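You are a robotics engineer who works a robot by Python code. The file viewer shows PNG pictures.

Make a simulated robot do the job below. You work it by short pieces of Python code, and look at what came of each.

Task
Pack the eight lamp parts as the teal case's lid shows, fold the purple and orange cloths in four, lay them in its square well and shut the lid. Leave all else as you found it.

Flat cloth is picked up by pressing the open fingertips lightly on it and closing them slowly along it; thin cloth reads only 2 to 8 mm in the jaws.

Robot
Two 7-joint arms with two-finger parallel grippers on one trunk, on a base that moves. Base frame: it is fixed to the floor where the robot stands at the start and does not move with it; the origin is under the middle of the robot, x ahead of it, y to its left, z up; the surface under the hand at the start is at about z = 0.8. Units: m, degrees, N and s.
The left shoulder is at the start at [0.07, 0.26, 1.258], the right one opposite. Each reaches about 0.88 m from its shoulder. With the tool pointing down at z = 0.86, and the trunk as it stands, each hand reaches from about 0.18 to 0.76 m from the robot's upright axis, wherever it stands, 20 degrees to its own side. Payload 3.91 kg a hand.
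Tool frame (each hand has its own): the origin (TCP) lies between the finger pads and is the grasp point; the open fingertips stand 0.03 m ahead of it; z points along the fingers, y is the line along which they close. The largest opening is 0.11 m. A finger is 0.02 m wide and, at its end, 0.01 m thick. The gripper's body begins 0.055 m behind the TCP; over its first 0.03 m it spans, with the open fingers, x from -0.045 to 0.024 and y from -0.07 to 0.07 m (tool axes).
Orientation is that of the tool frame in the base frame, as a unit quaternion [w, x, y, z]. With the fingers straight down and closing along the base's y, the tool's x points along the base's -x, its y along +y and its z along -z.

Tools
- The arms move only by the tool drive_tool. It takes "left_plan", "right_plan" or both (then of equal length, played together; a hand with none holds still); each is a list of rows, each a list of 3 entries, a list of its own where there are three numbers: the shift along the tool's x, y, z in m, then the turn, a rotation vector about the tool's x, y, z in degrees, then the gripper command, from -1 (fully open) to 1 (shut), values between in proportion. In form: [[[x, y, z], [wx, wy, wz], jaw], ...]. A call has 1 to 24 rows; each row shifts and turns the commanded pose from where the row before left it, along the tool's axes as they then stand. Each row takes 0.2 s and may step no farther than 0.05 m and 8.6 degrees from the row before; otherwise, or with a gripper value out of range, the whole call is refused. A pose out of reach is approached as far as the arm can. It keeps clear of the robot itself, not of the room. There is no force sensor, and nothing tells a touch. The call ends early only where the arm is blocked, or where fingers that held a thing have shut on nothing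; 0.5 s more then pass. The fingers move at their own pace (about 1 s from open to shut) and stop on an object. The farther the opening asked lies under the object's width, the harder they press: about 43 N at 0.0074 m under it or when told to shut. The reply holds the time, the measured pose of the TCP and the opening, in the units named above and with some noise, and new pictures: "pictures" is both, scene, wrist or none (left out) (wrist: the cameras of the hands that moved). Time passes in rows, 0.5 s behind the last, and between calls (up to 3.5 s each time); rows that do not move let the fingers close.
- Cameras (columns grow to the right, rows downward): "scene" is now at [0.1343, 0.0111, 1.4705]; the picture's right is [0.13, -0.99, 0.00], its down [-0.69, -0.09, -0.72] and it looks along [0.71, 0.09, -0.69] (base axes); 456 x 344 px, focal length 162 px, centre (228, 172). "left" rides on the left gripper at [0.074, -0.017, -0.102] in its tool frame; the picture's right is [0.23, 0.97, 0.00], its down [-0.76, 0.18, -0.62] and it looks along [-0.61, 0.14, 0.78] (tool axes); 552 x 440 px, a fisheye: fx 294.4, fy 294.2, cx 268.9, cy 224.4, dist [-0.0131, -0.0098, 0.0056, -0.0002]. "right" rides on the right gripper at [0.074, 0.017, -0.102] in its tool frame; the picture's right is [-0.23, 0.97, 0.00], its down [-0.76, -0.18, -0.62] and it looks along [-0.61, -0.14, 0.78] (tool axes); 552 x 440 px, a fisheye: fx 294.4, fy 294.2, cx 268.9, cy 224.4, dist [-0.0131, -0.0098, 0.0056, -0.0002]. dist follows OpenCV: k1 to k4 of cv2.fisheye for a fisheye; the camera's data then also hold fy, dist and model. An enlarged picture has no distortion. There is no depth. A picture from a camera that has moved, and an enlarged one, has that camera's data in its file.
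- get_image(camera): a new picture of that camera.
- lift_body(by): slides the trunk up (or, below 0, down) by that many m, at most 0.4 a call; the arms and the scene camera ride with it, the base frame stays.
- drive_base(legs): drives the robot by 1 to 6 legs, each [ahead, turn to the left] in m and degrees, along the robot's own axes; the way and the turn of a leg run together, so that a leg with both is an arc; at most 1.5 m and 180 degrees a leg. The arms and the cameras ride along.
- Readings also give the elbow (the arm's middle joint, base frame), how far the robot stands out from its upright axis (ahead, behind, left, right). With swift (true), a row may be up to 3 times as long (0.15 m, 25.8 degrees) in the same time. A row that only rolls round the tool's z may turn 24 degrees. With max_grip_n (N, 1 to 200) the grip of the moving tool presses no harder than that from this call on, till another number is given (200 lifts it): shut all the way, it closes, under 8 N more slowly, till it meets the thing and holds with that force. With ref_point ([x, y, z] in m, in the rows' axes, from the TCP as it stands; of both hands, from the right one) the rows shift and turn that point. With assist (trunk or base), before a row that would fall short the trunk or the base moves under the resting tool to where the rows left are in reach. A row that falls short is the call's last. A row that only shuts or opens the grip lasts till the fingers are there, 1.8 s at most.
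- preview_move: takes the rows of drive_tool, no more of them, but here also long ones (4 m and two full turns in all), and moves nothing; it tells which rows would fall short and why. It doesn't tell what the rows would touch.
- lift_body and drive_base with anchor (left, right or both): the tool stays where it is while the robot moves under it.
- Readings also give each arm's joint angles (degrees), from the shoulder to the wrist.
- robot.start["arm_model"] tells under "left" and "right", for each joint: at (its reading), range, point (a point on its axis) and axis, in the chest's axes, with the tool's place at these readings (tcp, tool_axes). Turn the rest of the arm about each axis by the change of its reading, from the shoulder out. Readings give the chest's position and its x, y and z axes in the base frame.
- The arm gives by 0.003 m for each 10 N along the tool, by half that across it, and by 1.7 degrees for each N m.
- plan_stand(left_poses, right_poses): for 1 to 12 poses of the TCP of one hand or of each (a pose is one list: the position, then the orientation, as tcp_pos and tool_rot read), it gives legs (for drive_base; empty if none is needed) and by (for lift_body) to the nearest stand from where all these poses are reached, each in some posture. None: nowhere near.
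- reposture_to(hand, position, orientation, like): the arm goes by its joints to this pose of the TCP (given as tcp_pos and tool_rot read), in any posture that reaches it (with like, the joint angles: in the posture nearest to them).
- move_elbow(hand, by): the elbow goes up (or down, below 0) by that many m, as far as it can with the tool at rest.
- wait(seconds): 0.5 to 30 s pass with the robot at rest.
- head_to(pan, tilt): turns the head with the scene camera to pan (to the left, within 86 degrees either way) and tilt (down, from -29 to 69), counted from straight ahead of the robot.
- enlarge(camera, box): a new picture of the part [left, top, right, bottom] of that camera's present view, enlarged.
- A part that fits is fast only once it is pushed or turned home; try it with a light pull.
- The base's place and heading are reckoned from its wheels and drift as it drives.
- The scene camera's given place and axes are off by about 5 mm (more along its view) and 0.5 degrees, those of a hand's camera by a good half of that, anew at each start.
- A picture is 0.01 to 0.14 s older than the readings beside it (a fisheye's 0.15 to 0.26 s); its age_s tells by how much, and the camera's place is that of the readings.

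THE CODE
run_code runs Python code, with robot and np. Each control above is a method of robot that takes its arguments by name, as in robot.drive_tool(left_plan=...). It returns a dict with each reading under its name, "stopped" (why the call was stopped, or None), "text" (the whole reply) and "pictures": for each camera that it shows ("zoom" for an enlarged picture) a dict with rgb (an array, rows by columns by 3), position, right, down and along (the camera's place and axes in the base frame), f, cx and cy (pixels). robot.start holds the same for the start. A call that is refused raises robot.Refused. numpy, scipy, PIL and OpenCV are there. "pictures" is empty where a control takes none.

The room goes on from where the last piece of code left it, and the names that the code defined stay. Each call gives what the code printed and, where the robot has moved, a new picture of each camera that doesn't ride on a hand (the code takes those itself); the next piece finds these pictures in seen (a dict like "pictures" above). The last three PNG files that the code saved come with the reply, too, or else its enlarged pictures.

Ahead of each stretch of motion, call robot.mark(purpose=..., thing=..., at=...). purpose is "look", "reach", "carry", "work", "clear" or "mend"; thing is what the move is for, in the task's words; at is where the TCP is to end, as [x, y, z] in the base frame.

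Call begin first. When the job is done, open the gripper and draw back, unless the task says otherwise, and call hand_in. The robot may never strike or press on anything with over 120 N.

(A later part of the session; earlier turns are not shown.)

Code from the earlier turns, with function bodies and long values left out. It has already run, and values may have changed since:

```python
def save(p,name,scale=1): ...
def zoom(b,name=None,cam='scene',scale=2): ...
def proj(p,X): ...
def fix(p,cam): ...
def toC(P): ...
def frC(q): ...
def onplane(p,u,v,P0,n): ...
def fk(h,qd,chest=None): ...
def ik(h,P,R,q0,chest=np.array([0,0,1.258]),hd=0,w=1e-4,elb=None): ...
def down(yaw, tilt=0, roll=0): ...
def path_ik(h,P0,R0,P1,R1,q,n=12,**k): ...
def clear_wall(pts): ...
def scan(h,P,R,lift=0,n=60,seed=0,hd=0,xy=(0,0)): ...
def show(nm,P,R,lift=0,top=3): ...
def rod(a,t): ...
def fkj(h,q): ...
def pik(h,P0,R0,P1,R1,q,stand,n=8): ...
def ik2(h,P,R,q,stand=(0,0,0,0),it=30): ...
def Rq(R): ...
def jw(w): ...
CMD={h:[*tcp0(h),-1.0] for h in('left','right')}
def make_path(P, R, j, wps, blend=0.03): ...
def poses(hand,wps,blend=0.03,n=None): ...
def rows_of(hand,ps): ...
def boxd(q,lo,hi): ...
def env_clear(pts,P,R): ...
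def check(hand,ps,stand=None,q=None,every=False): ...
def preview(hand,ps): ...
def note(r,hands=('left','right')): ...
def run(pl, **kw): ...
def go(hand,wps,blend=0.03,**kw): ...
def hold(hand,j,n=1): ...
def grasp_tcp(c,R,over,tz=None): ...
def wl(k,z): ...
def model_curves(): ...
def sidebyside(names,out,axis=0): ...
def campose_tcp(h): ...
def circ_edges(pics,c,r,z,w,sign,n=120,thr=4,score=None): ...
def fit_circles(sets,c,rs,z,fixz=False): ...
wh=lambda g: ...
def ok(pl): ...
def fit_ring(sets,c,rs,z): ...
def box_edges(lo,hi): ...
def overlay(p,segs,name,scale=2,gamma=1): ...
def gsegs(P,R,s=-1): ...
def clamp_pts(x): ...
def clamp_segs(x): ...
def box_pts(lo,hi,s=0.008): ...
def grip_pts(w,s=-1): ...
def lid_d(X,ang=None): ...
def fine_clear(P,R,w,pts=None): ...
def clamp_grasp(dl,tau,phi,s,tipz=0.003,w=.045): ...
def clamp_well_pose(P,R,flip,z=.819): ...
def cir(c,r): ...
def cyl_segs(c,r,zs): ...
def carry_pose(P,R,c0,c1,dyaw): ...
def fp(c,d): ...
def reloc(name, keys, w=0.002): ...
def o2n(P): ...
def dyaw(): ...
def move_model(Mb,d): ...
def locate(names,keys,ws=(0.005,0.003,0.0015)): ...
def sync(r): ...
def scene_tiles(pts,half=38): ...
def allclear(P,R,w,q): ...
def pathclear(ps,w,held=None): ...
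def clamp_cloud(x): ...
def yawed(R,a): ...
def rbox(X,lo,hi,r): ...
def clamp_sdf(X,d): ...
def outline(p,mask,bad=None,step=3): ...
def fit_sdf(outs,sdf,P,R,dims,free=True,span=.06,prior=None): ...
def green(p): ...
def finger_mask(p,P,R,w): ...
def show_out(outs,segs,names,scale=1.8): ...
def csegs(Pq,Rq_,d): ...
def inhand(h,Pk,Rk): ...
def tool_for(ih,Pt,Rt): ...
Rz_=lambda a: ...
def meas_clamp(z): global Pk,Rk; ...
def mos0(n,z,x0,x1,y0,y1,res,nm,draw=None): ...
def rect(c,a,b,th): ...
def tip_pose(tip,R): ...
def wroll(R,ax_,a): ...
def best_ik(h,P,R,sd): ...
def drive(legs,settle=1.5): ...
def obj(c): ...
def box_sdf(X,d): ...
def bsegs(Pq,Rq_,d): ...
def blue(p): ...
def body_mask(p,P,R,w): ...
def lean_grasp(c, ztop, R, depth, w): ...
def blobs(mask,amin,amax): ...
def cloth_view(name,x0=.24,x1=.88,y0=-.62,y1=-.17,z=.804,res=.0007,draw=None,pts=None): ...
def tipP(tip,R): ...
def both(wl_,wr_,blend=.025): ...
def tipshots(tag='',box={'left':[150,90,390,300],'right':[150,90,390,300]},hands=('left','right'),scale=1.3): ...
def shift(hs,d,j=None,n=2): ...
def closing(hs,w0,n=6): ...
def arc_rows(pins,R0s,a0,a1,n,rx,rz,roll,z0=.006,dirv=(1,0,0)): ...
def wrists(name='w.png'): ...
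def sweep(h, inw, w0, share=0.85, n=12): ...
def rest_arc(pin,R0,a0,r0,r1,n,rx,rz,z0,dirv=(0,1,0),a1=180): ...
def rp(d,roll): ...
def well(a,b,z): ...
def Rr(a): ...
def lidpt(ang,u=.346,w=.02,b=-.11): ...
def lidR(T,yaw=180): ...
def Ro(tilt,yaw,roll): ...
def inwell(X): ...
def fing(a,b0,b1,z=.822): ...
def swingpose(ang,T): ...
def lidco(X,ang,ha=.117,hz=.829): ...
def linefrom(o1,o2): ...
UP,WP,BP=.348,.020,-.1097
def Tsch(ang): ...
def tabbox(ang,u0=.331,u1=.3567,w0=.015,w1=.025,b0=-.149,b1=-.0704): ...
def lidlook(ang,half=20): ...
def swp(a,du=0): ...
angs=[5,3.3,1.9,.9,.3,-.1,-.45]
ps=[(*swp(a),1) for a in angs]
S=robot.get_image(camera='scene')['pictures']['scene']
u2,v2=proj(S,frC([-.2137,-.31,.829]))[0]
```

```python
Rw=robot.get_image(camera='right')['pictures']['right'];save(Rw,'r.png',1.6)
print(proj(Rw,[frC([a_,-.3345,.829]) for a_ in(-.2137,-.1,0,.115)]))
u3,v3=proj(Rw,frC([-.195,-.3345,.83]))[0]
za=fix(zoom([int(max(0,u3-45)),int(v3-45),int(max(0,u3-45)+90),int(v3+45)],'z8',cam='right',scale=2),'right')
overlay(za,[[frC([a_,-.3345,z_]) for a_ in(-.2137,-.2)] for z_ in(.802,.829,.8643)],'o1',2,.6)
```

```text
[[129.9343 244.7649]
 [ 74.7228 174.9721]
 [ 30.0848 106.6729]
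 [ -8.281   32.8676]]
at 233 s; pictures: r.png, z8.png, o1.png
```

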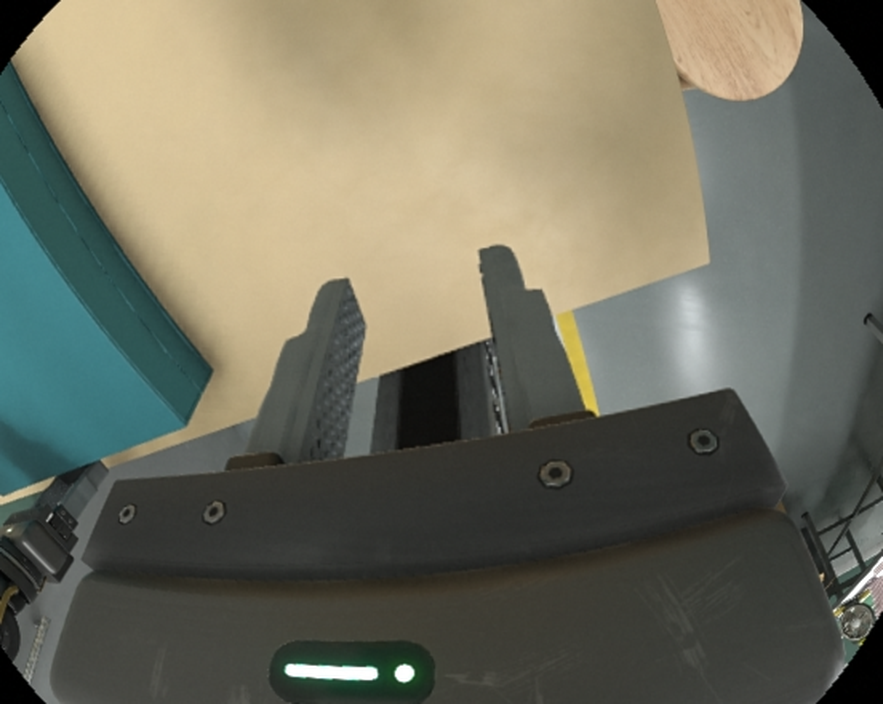

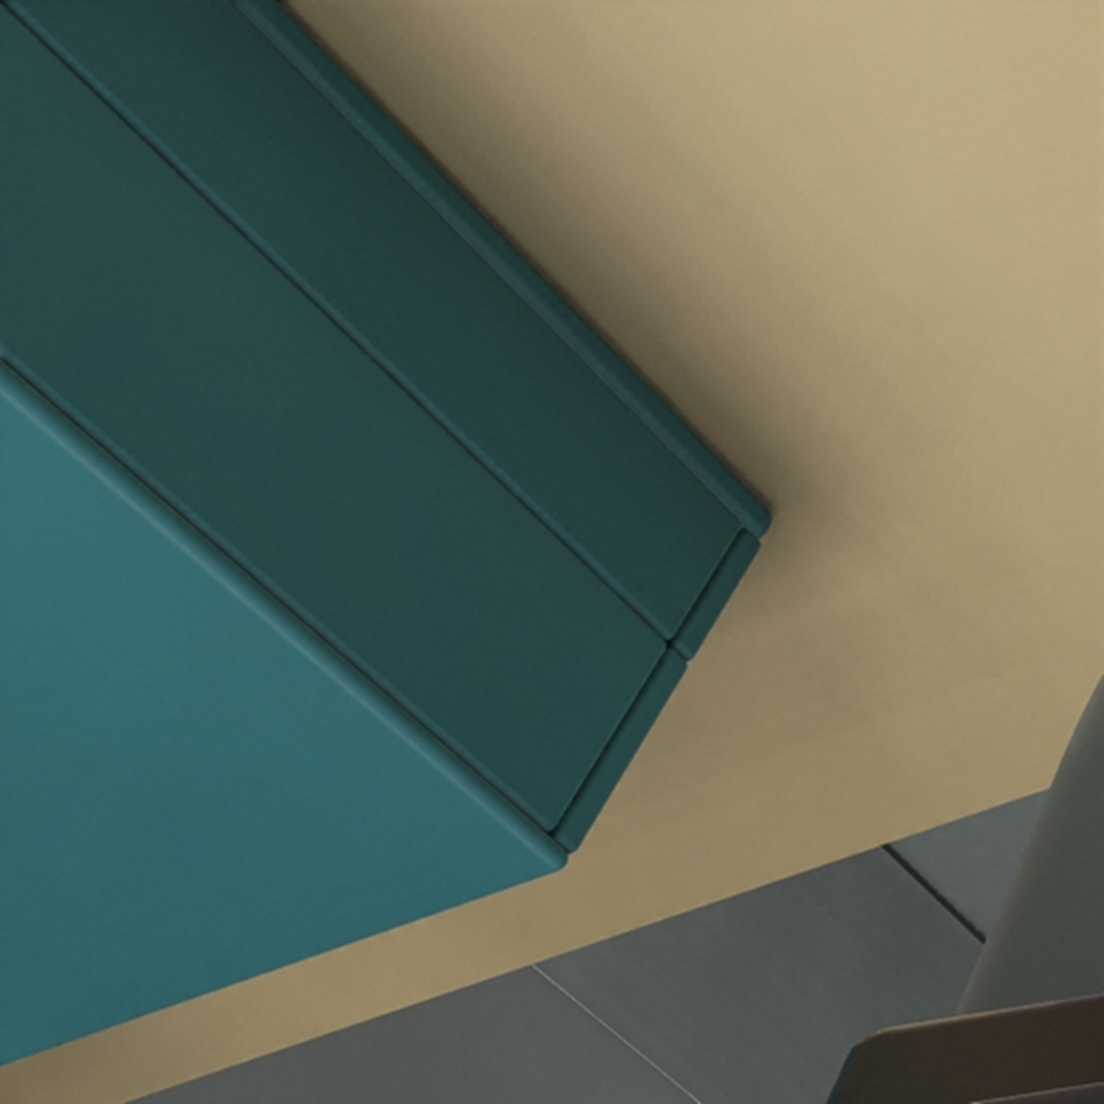

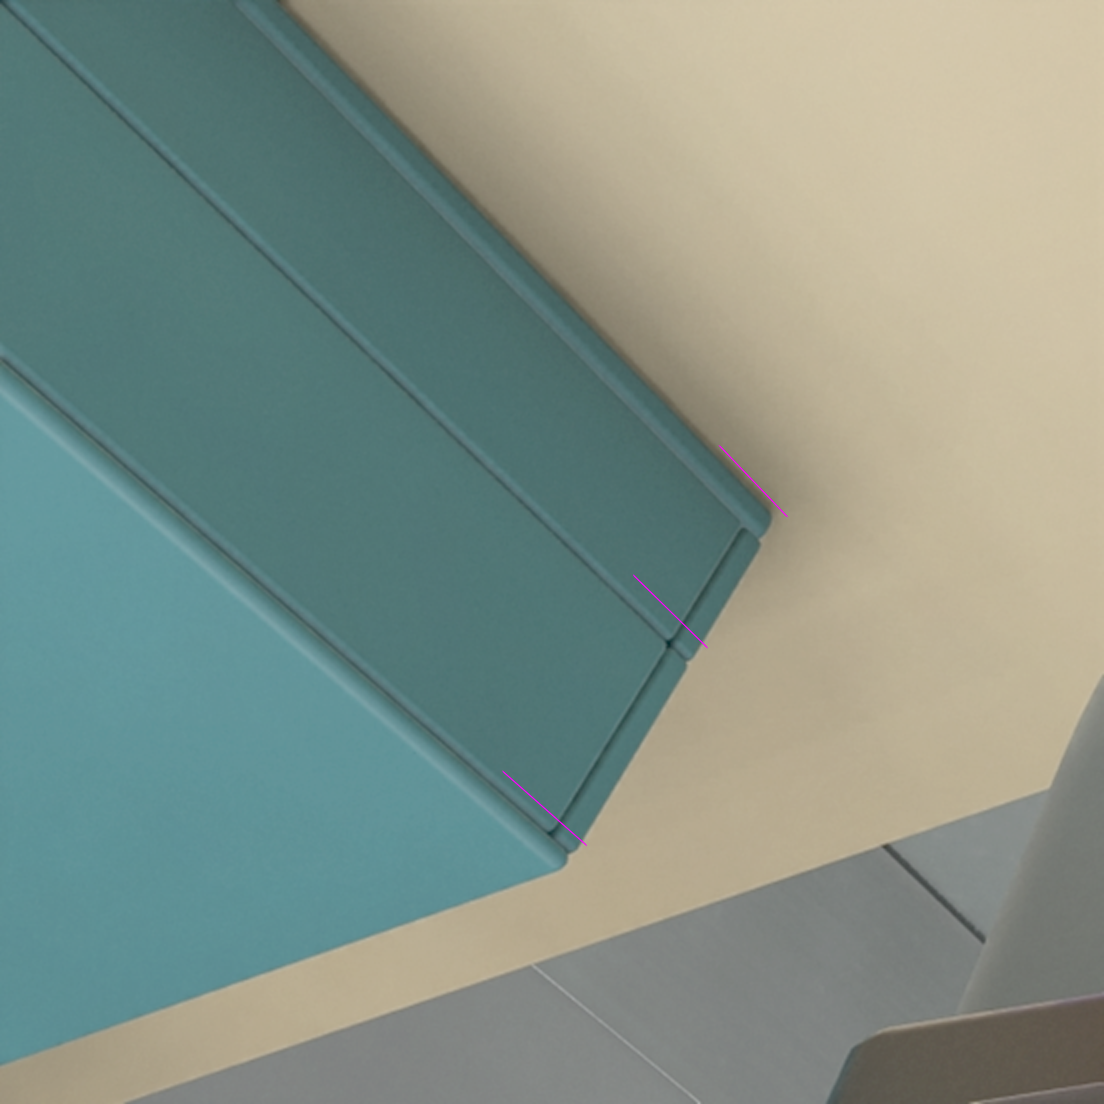

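```python
P,R,_=CMD['left']
ps=[(P+[0,0,.0055],R,1),(P+[0,0,.0055],R,jw(.095)),(P+[0,0,.006],R,-1),(P+[0,0,.014],R,-1)]
old=list(CMD['left']);CMD['left']=list(ps[-1])
Re=lidR(-6)
ps+=poses('left',[(P+[.008,.003,.07],R,-1,.03),([.35,.16,1.03],Re,-1,.04)],.03);CMD['left']=old
check('left',ps);ok({'left':ps})
pr=hold('right',CMD['right'][2],4)+hold('right',-1,len(ps)-4)
robot.mark(purpose='clear',thing="teal case's lid",at=[.35,.16,1.03])
r=run({'left':ps+ps[-1:],'right':pr+pr[-1:]})
S=robot.get_image(camera='scene')['pictures']['scene'];save(S,'s.png',2.4)
za=zoom([int(max(0,u3-45)),int(v3-45),int(max(0,u3-45)+90),int(v3+45)],'z8',cam='right',scale=1.5)
wrists();
```

```text
left 12 rows; ikerr 0.0079 q [ 135.   60. -145.  135.  -68.   11.  -22.] elbow [0.242 0.332 1.389] {'lid': 0.219, 'lwall': 0.228, 'bwall': 0.341, 'table': 0.094}
left tcp [0.3489 0.1603 1.0307] off mm [-1.1  0.3  0.7] deg [ 0.01 -0.15  0.12] w 0.11 q [129.7, 63.2, -135.1, 136.2, -74.1, 10.9, -21.3] elbow [0.24, 0.344, 1.365]
right tcp [ 0.3994 -0.4197  0.979 ] off mm [-0.6  0.3 -1. ] deg [-0.02 -0.23  0.09] w 0.1098 q [104.6, 24.0, -114.9, 133.1, -67.3, -2.9, 24.0] elbow [0.436, -0.631, 1.338]
t 236.7 stopped: None out [0.48, 0.28, 0.66, 0.46] stand [ 0.014  -0.2464  0.4183  0.0026]
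at 237 s; pictures: scene, s.png, z8.png, w.png
```

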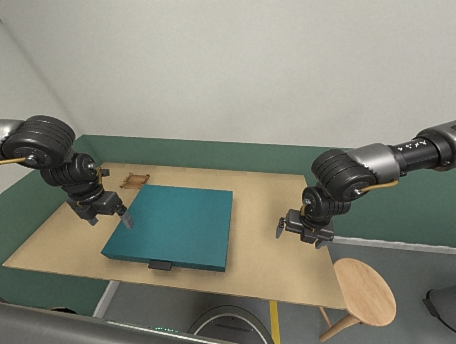

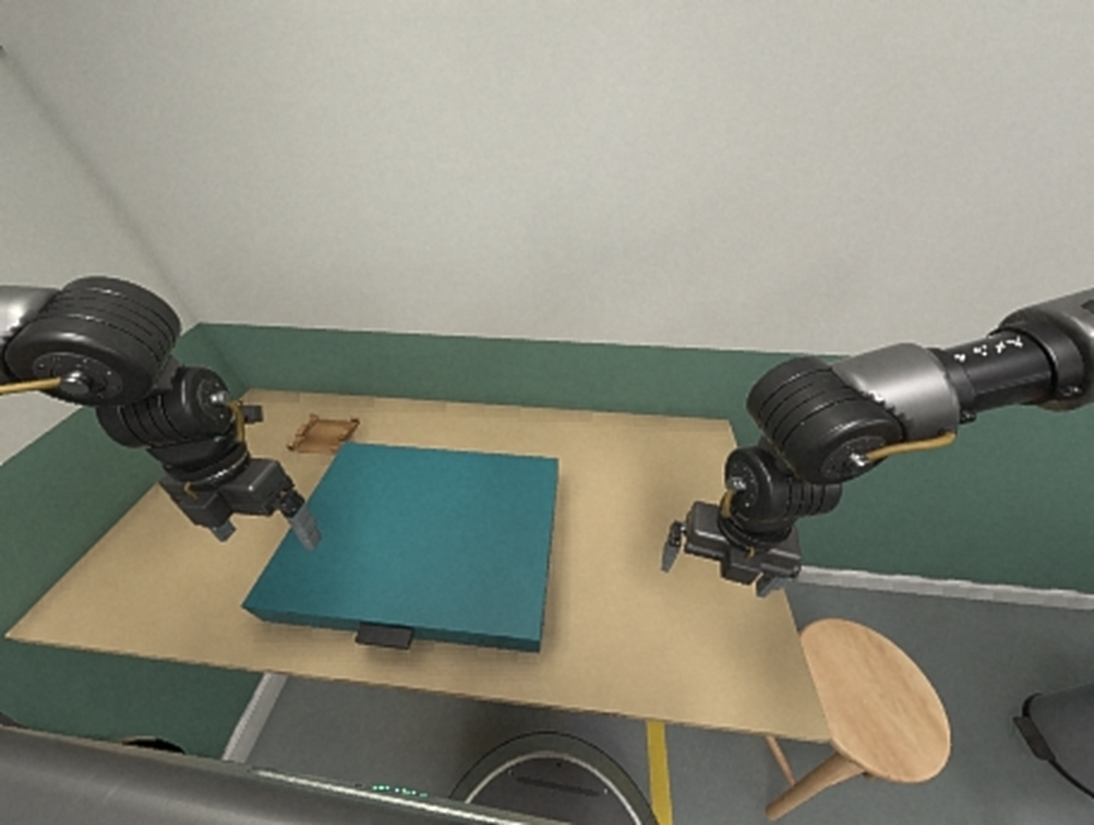

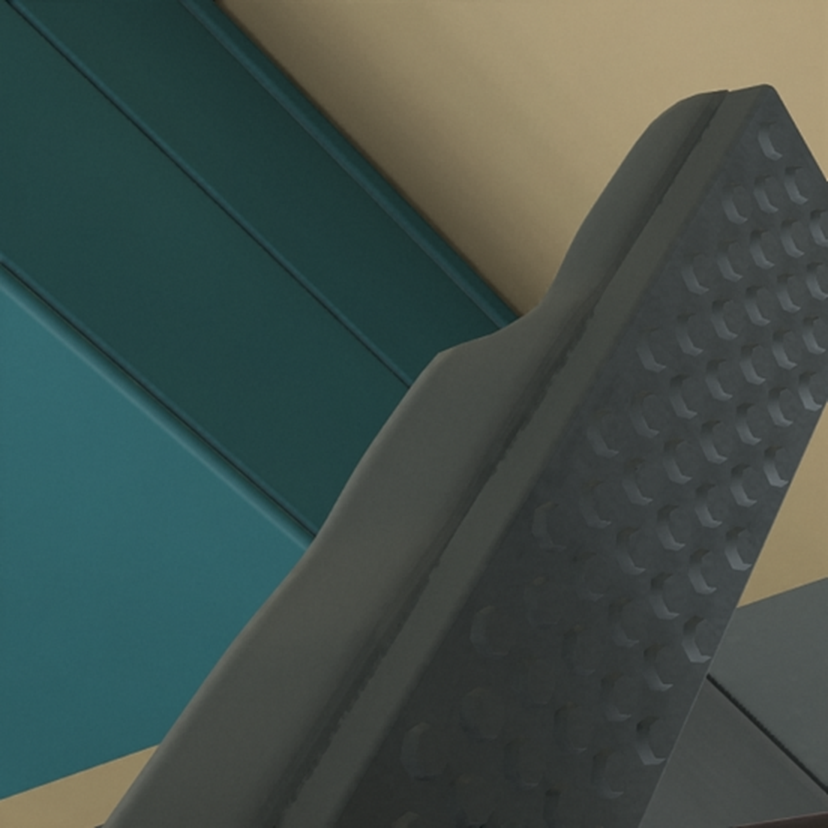

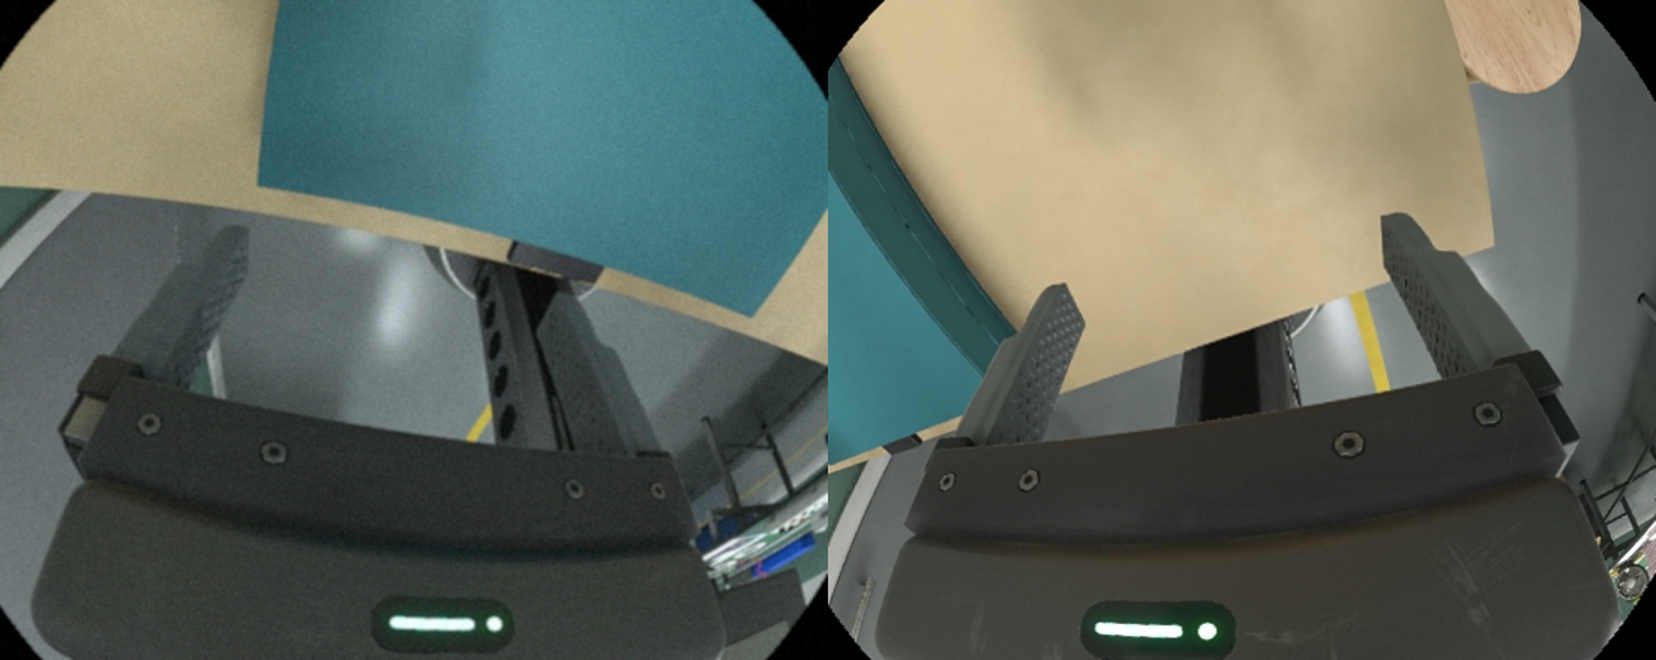

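Request:
hand_in()

```text
Handed in.
```

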